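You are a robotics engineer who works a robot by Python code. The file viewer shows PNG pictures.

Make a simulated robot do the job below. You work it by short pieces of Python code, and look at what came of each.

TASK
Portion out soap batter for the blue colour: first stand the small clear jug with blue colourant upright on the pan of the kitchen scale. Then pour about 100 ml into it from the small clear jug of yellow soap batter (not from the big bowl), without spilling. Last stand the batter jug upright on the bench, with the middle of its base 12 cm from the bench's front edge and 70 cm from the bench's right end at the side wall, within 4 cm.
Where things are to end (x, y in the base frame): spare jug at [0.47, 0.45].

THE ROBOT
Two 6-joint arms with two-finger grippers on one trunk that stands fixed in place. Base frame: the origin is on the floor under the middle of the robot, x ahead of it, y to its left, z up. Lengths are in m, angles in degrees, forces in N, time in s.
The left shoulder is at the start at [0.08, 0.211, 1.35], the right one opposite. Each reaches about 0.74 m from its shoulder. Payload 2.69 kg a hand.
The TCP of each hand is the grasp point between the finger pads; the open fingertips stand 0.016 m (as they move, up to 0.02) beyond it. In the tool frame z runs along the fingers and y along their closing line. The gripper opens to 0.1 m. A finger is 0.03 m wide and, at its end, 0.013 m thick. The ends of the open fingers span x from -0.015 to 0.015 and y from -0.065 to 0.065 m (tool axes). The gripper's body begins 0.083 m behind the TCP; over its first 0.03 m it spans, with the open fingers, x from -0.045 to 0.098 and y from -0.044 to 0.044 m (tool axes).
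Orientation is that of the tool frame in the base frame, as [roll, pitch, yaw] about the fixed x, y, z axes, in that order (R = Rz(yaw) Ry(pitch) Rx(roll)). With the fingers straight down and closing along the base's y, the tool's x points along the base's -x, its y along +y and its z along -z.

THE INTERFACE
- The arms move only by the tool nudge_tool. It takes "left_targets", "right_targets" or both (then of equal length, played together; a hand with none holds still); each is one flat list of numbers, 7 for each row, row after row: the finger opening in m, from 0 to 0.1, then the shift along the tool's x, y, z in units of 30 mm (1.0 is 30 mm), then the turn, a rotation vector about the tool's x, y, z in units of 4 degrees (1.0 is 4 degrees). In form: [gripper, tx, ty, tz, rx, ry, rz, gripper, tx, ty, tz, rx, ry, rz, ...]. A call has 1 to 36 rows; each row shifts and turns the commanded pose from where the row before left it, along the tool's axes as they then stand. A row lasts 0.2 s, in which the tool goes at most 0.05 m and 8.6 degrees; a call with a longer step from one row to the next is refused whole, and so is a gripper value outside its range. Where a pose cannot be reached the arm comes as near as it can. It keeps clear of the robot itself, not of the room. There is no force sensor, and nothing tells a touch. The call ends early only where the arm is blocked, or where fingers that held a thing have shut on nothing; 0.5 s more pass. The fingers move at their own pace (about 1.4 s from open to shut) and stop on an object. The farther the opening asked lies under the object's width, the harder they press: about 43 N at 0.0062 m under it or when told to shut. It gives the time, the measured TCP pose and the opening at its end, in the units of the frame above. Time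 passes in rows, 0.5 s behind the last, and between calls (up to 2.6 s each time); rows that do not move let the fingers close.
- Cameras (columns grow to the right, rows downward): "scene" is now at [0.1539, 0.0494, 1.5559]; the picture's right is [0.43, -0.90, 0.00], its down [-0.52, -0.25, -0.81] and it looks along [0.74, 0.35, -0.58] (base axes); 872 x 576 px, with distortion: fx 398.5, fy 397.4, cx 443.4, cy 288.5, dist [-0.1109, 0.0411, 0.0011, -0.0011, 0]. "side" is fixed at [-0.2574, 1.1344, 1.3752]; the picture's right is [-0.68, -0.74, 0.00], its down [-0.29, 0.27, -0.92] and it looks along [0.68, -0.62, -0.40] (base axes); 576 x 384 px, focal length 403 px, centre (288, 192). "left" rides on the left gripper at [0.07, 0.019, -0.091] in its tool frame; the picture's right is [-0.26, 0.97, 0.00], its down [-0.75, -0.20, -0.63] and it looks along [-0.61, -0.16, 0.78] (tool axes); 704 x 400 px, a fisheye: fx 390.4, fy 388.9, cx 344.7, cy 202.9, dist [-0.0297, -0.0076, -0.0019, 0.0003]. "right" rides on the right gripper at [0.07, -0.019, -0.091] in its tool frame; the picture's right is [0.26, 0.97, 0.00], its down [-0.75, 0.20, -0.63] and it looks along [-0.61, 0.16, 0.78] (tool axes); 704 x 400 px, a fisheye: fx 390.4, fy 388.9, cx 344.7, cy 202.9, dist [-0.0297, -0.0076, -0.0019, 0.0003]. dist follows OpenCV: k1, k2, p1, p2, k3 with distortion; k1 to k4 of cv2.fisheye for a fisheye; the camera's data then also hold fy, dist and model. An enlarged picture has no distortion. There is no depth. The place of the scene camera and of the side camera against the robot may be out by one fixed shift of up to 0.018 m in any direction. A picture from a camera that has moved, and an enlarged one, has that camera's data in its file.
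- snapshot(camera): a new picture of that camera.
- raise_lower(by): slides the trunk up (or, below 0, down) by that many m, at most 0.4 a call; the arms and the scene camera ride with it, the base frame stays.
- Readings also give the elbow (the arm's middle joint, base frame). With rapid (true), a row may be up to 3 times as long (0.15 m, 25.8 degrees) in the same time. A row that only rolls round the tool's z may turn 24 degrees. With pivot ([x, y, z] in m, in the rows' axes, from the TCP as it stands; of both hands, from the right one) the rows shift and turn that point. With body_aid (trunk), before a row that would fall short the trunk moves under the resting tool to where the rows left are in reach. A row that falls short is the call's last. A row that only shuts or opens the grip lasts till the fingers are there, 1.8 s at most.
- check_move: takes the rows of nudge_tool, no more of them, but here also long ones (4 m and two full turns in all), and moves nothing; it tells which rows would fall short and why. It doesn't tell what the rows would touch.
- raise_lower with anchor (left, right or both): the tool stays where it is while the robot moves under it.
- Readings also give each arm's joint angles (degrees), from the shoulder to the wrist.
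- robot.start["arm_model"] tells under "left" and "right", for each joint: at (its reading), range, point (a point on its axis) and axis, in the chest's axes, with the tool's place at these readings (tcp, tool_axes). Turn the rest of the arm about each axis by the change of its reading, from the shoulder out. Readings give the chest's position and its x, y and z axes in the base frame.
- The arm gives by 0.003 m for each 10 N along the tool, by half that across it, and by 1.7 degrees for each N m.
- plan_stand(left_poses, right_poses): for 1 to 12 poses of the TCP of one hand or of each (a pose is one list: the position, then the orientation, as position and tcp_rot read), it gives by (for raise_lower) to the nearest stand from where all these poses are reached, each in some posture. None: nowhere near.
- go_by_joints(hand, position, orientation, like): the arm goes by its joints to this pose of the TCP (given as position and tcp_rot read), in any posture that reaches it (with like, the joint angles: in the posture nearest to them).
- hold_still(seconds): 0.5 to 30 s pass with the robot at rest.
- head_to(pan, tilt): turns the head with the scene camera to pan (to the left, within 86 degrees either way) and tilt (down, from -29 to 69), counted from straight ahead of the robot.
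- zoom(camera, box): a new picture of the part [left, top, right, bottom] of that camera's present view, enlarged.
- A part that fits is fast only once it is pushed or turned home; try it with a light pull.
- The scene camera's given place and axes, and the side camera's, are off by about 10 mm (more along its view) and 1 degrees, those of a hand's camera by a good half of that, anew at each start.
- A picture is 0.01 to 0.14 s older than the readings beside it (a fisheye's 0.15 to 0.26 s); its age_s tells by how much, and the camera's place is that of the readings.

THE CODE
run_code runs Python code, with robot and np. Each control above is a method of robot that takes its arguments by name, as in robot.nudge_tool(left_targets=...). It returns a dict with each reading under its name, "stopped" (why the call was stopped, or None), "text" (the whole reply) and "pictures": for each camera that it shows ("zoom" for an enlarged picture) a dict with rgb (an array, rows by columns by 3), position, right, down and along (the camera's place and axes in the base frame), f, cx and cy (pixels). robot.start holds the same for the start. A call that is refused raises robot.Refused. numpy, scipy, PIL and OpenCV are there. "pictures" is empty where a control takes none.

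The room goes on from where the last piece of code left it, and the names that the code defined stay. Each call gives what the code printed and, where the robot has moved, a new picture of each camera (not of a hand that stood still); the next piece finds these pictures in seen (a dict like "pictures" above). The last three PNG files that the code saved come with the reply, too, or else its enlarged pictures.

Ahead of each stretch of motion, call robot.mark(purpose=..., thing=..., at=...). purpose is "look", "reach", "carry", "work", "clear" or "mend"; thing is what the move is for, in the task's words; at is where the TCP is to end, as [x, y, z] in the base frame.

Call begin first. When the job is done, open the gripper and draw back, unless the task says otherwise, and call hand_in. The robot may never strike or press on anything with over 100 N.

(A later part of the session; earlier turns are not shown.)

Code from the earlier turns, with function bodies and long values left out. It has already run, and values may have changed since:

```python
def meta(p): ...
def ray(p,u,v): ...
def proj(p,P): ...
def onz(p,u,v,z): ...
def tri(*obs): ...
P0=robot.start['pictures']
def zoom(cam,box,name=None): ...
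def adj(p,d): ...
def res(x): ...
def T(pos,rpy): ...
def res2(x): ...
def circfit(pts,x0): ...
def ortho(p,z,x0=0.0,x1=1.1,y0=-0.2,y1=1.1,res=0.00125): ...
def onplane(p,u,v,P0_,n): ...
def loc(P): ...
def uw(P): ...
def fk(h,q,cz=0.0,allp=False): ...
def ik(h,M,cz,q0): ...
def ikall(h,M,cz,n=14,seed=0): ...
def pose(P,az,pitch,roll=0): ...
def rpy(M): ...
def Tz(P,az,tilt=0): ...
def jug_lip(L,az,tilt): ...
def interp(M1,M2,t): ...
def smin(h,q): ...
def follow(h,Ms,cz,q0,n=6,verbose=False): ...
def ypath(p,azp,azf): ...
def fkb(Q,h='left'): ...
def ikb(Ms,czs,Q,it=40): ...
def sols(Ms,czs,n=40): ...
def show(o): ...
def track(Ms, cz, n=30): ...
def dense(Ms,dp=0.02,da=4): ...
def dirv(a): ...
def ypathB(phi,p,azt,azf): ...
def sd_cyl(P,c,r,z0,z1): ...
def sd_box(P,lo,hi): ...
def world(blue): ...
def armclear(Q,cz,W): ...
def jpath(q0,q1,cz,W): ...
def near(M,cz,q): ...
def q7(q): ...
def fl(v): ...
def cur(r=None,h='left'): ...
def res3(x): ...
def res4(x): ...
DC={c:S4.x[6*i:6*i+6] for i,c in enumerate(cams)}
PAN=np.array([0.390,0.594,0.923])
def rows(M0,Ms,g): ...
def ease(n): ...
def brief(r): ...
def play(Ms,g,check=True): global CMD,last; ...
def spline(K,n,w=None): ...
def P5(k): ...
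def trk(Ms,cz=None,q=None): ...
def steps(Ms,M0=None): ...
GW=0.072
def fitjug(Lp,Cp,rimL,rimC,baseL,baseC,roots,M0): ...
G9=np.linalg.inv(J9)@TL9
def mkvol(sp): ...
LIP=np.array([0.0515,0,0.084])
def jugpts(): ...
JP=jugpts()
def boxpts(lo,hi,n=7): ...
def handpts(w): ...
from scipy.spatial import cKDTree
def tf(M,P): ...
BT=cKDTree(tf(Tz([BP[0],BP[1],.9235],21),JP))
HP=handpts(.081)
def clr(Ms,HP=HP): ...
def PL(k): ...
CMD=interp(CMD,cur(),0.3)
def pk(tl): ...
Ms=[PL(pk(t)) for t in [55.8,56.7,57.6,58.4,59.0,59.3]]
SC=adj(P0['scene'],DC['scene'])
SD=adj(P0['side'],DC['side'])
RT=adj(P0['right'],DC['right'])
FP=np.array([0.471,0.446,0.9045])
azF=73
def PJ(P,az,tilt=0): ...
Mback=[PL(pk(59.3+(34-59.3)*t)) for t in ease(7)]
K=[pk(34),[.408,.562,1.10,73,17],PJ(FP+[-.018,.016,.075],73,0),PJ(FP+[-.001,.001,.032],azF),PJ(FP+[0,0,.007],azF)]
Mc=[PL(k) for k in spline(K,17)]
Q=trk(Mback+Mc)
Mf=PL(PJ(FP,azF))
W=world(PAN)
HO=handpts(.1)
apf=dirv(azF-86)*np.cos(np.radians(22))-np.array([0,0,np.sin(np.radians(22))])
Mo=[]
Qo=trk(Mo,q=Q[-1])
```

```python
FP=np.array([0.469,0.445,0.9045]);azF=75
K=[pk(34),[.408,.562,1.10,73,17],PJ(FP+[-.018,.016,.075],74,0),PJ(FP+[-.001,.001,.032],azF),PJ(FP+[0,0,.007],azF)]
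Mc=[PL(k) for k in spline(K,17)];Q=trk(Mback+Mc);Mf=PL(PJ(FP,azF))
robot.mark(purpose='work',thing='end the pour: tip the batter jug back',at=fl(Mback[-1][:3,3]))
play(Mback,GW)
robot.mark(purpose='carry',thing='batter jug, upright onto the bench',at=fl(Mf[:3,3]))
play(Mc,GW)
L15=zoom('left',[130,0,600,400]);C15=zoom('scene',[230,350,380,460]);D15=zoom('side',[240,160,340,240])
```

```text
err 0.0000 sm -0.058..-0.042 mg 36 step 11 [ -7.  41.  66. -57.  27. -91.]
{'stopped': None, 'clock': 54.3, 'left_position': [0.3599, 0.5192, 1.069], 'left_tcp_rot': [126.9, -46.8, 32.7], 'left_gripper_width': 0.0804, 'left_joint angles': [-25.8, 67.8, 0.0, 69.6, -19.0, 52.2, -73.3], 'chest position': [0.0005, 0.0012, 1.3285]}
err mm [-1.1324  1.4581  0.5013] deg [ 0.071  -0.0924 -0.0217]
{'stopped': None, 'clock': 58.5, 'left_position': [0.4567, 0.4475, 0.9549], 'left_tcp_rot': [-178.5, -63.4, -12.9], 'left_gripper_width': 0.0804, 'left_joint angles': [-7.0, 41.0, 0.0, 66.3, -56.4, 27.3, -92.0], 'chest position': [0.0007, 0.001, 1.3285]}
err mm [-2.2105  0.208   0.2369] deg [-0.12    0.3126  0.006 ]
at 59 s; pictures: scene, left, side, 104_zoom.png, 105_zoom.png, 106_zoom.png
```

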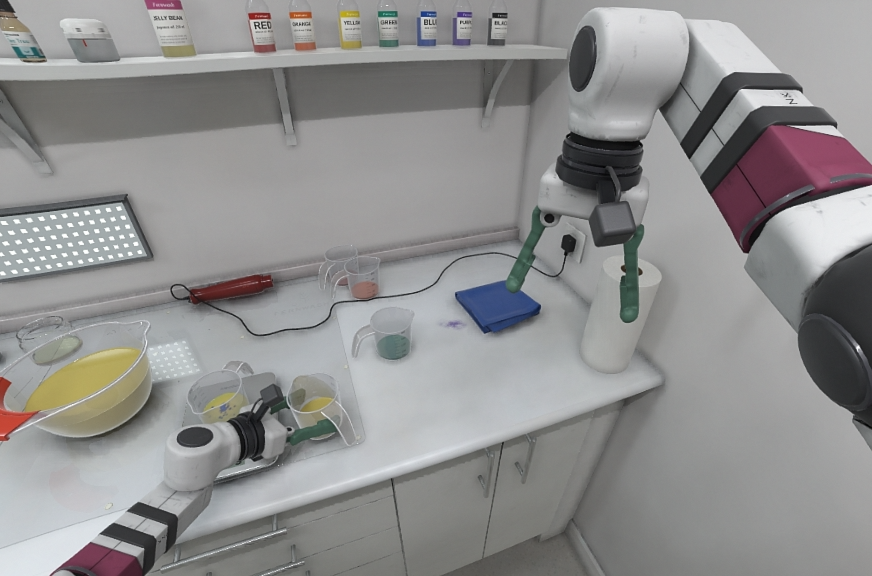

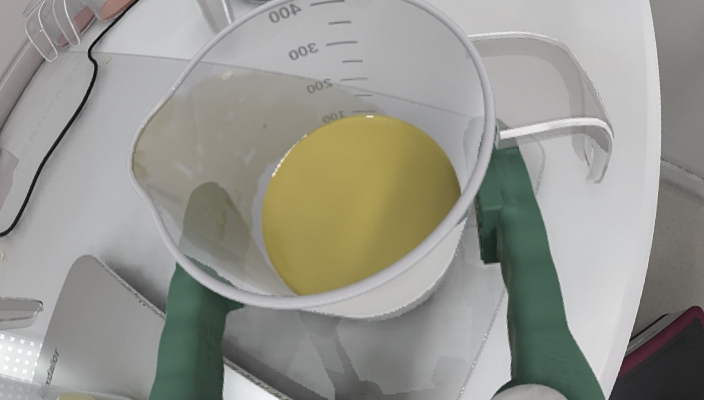

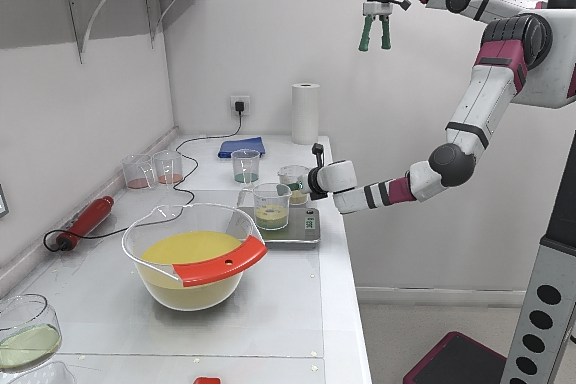

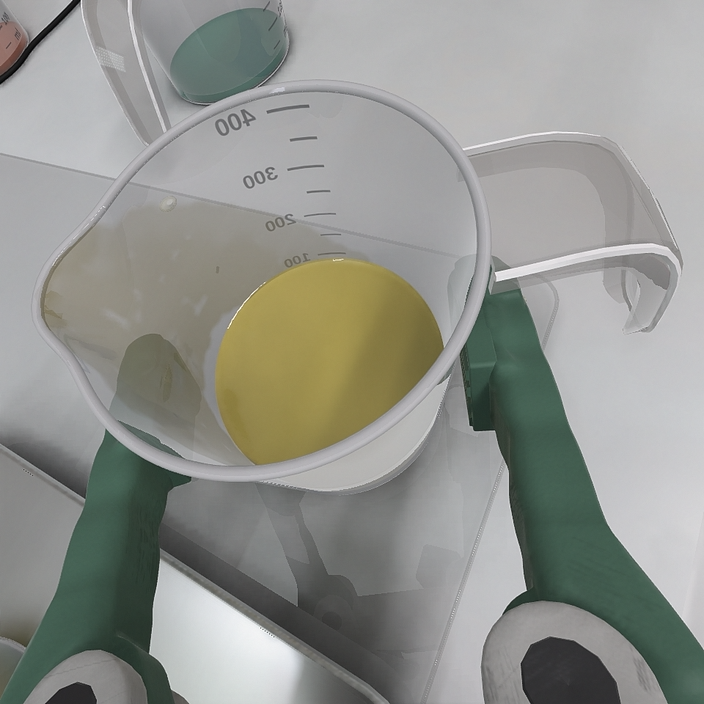

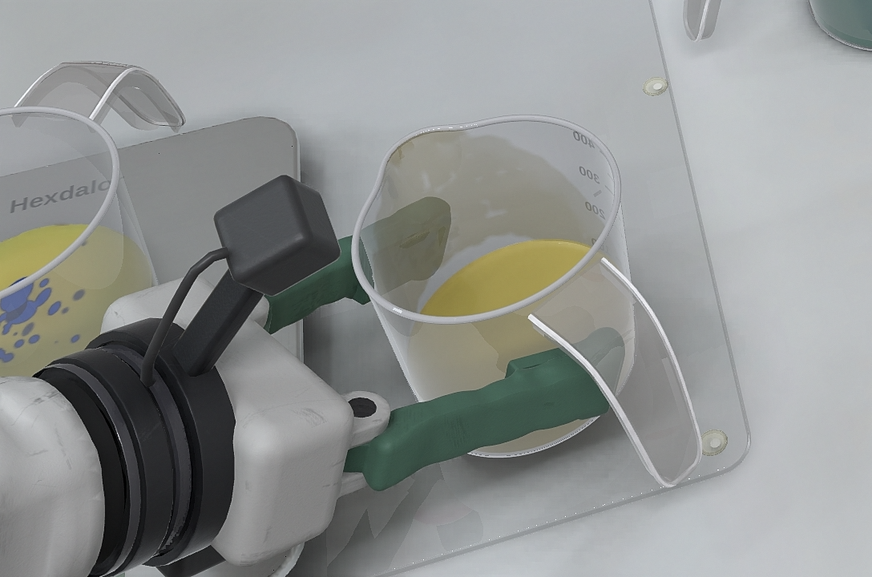

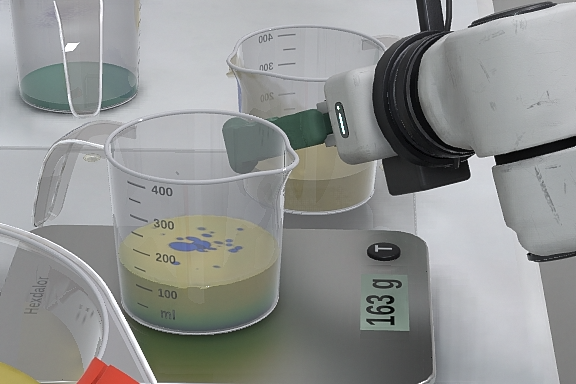

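```python
Me=Mf.copy();Me[2,3]-=0.0012
play([interp(CMD,Me,t) for t in ease(4)],GW)
print((cur()@np.linalg.inv(G9))[:3,3])
D16=zoom('side',[270,170,334,213]);R16=zoom('right',[530,20,660,150]);C16=zoom('scene',[230,350,380,460])
```

```text
{'stopped': None, 'clock': 60.0, 'left_position': [0.4571, 0.4471, 0.9475], 'left_tcp_rot': [-178.7, -63.3, -12.7], 'left_gripper_width': 0.0804, 'left_joint angles': [-6.3, 39.9, 0.0, 64.5, -55.2, 27.8, -94.4], 'chest position': [0.0006, 0.001, 1.3286]}
err mm [-1.8105 -0.192   1.0369] deg [-0.1415  0.2103 -0.081 ]
[0.4673 0.4447 0.9044]
at 61 s; pictures: scene, left, side, 110_zoom.png, 111_zoom.png, 112_zoom.png
```

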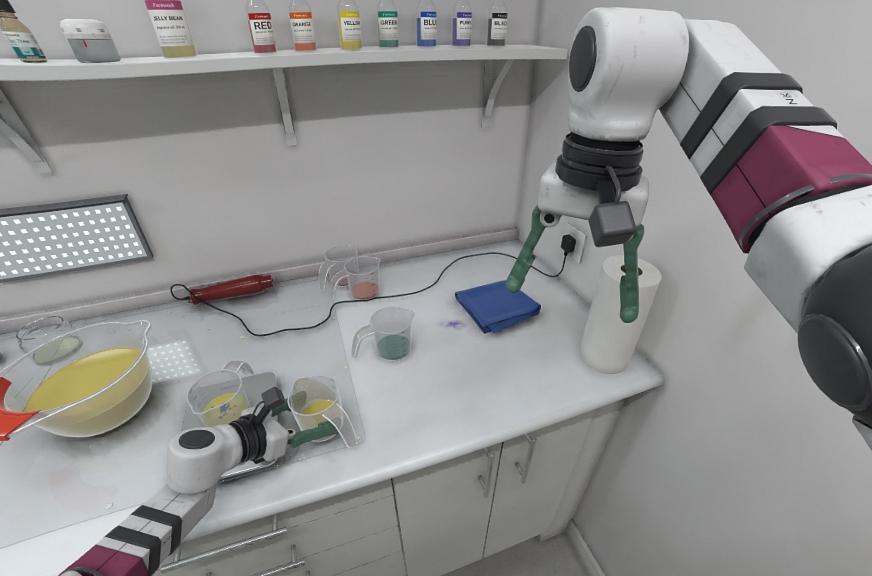

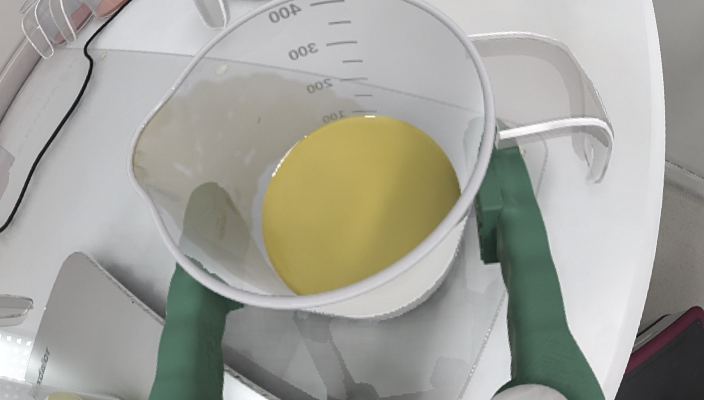

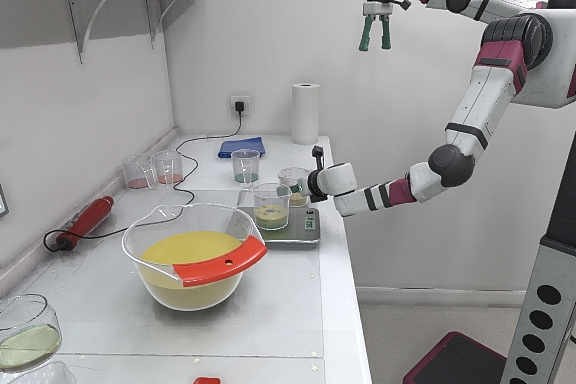

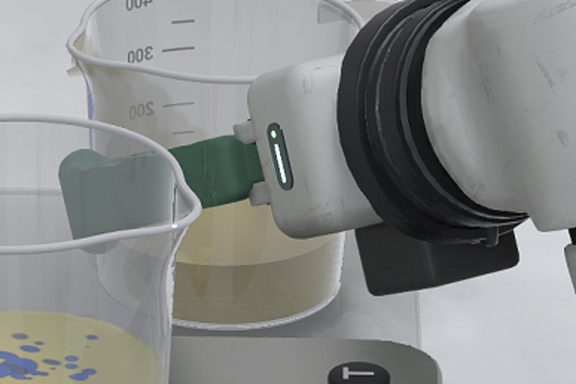

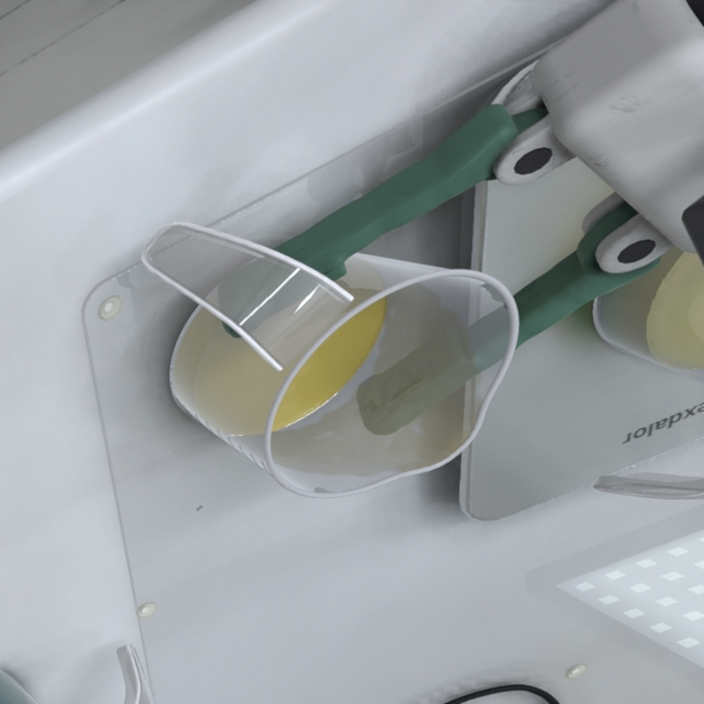

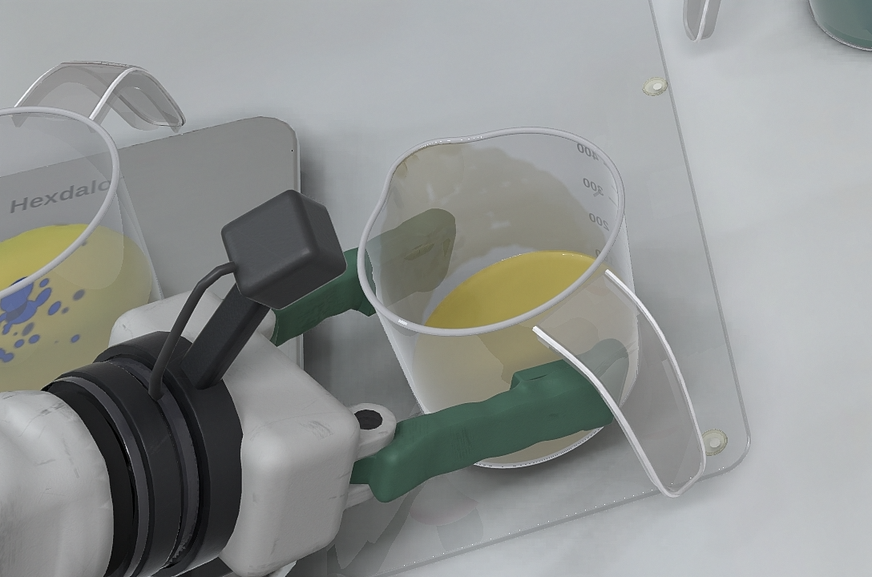

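```python
M0=CMD.copy();M0[2,3]-=0.0006
apf=dirv(azF-86)*np.cos(np.radians(22))-np.array([0,0,np.sin(np.radians(22))])
p0=M0[:3,3]
K=[[*p0,0],[*(p0-.03*apf),0],[*(p0-.055*apf+[0,0,.003]),0],[*(p0-.075*apf+[0,-.008,.035]),-2],[*(p0-.08*apf+[0,-.025,.11]),-8]]
def PR(k):
    M=Tz([0,0,0],k[3])@M0;M[:3,3]=k[:3];return M
Ms=[PR(k) for k in spline(K,14)];steps(Ms);Q=trk(Ms)
YT=cKDTree(tf(M0@np.linalg.inv(G9),JP))
cl=np.array([(YT.query(tf(M,HO))[0].min(),BT.query(tf(M,HO))[0].min(),W['scale'](tf(M,HO)).min()) for M in Ms]);print(cl.T.round(3))
assert cl[:,0].min()>0.003 and cl[:,1].min()>0.012 and cl[:,2].min()>0.008 and np.abs(np.diff(Q,axis=0)).max()<15
print(robot.check_move(left_targets=rows(CMD,[M0]+Ms,0.1))['text'])
robot.mark(purpose='clear',thing='batter jug',at=fl(Ms[-1][:3,3]))
play([CMD.copy()]+Ms,0.1)
C17=zoom('scene',[160,340,400,500]);R17=zoom('right',[530,0,704,150]);D17=zoom('side',[222,160,342,250])
```

```text
max step 0.0205 1.3
err 0.0000 sm -0.047..-0.027 mg 31 step 5 [ -35.   71.  103.  -20.   15. -102.]
[[0.008 0.009 0.011 0.014 0.018 0.023 0.027 0.034 0.04  0.05  0.062 0.072 0.078 0.081]
 [0.042 0.041 0.04  0.038 0.036 0.035 0.035 0.035 0.039 0.049 0.06  0.071 0.078 0.08 ]
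 [0.013 0.015 0.014 0.012 0.012 0.022 0.04  0.06  0.078 0.096 0.112 0.124 0.131 0.134]]
every row is in reach
{'stopped': None, 'clock': 64.7, 'left_position': [0.3847, 0.4366, 1.0876], 'left_tcp_rot': [-178.3, -63.0, -20.7], 'left_gripper_width': 0.0999, 'left_joint angles': [-35.9, 71.4, 0.0, 104.3, -17.0, 13.5, -104.3], 'chest position': [0.0005, 0.0009, 1.3285]}
err mm [-1.3986  0.1548  1.7684] deg [ 0.2583 -0.0899 -0.0735]
at 65 s; pictures: scene, left, side, 117_zoom.png, 118_zoom.png, 119_zoom.png
```

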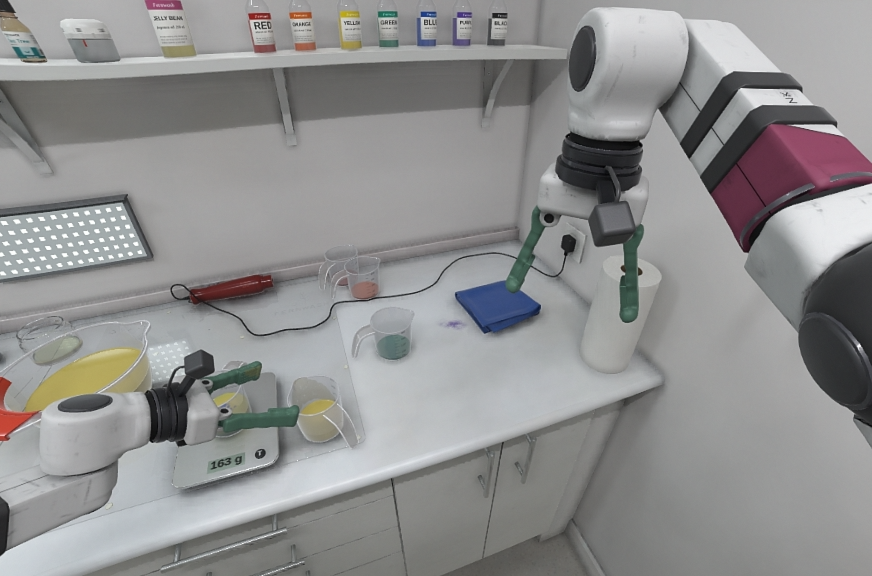

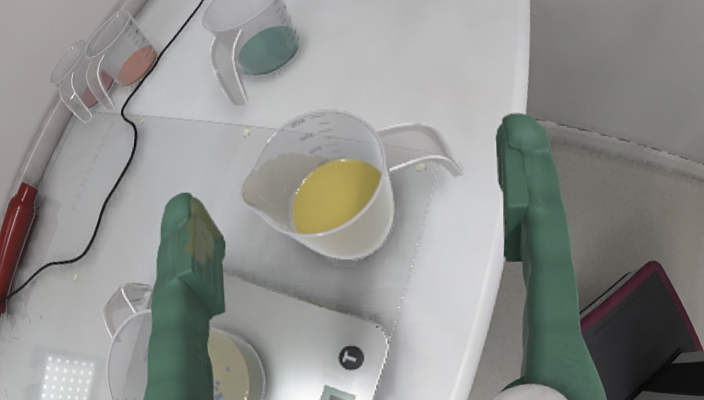

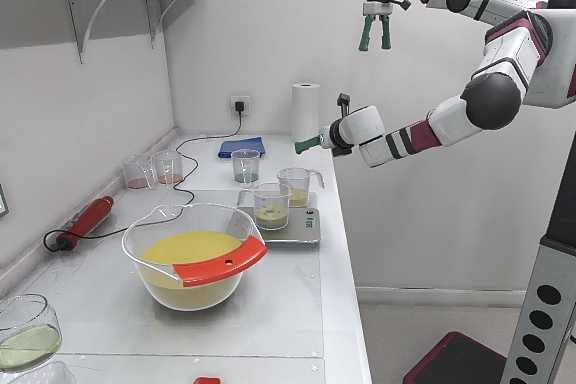

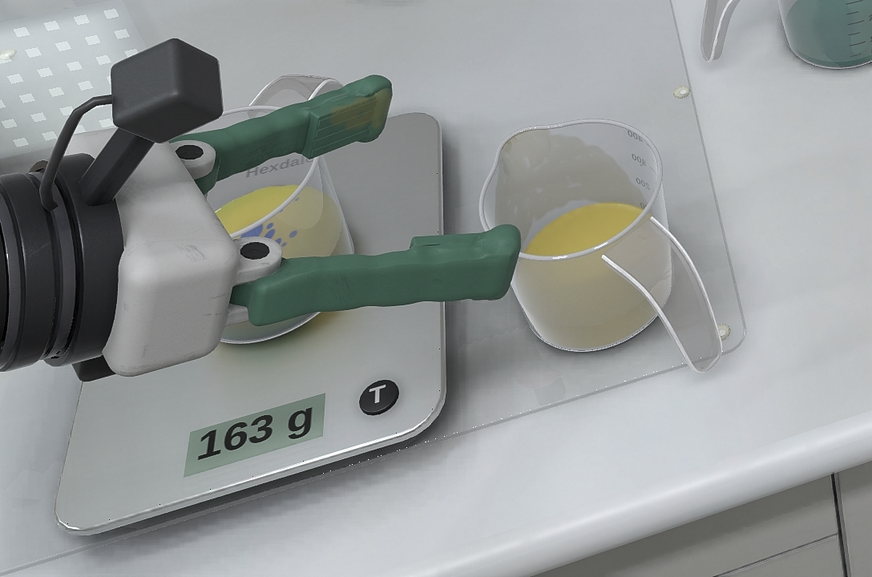

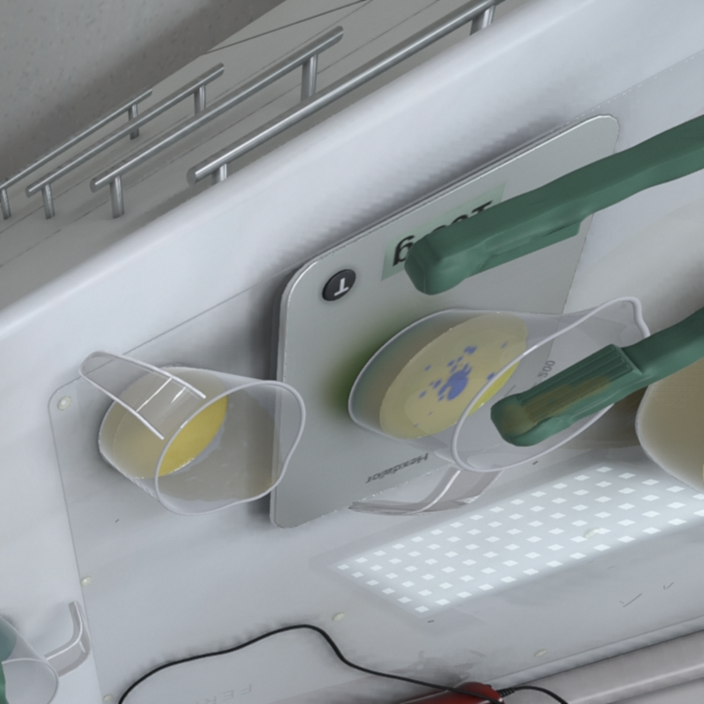

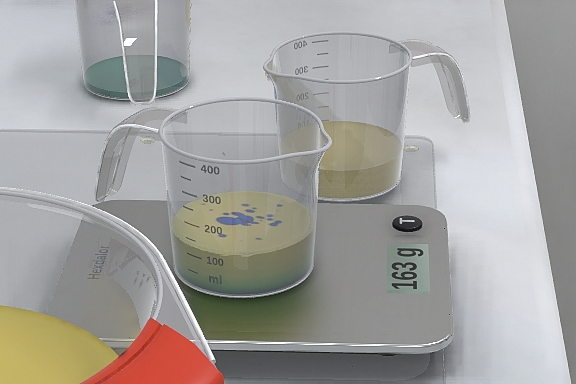

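```python
Ca=adj(C17,DC['scene']);Ra=adj(R17,DC['right']);Da=adj(D17,DC['side'])
c,rs=circfit([(Ca,662,168),(Ca,595,121),(Ca,550,259),(Ca,620,236),(Ra,157,480),(Ra,195,513),(Ra,200,412),(Da,410,53),(Da,345,33),(Da,345,82)],[.47,.45,.99,.044]);print(c,rs,'from front',uw(c)[0]-.519,'from right end',uw(c)[1]+.712)
L18=zoom('left',[100,0,480,400]);C18=zoom('scene',[320,300,500,420])
```

```text
[0.4692 0.4454 0.9889 0.044 ] [ 1.3  0.6 -0.3 -0.  -0.4 -1.3 -0.7  0.3 -0.   0.4] from front 0.1277721628676356 from right end 0.6951653214829336
at 65 s; pictures: 121_zoom.png, 122_zoom.png
```

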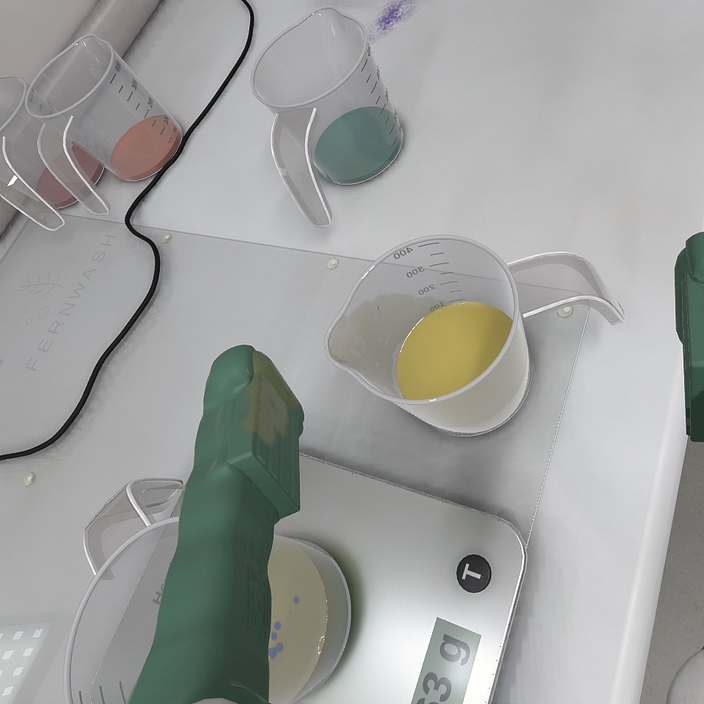

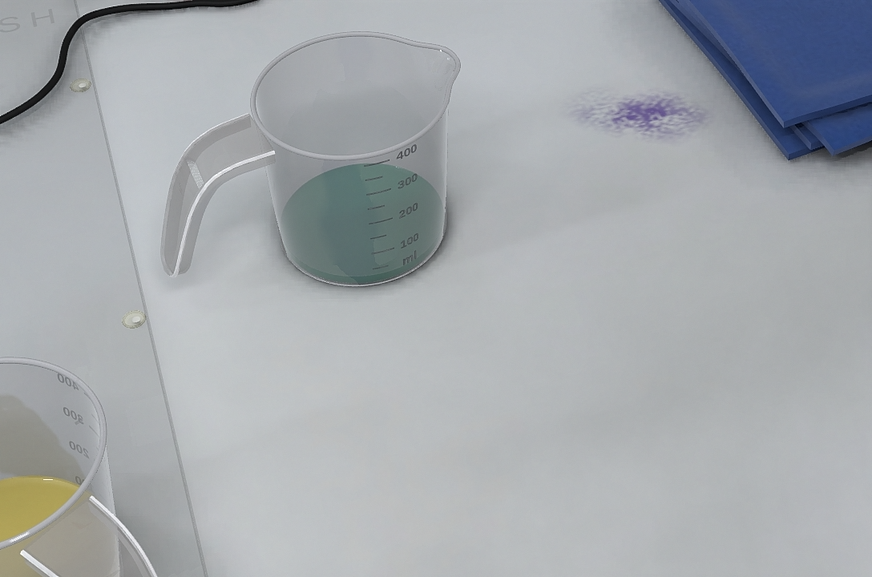

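Request:
hand_in()

```text
Handed in.
```

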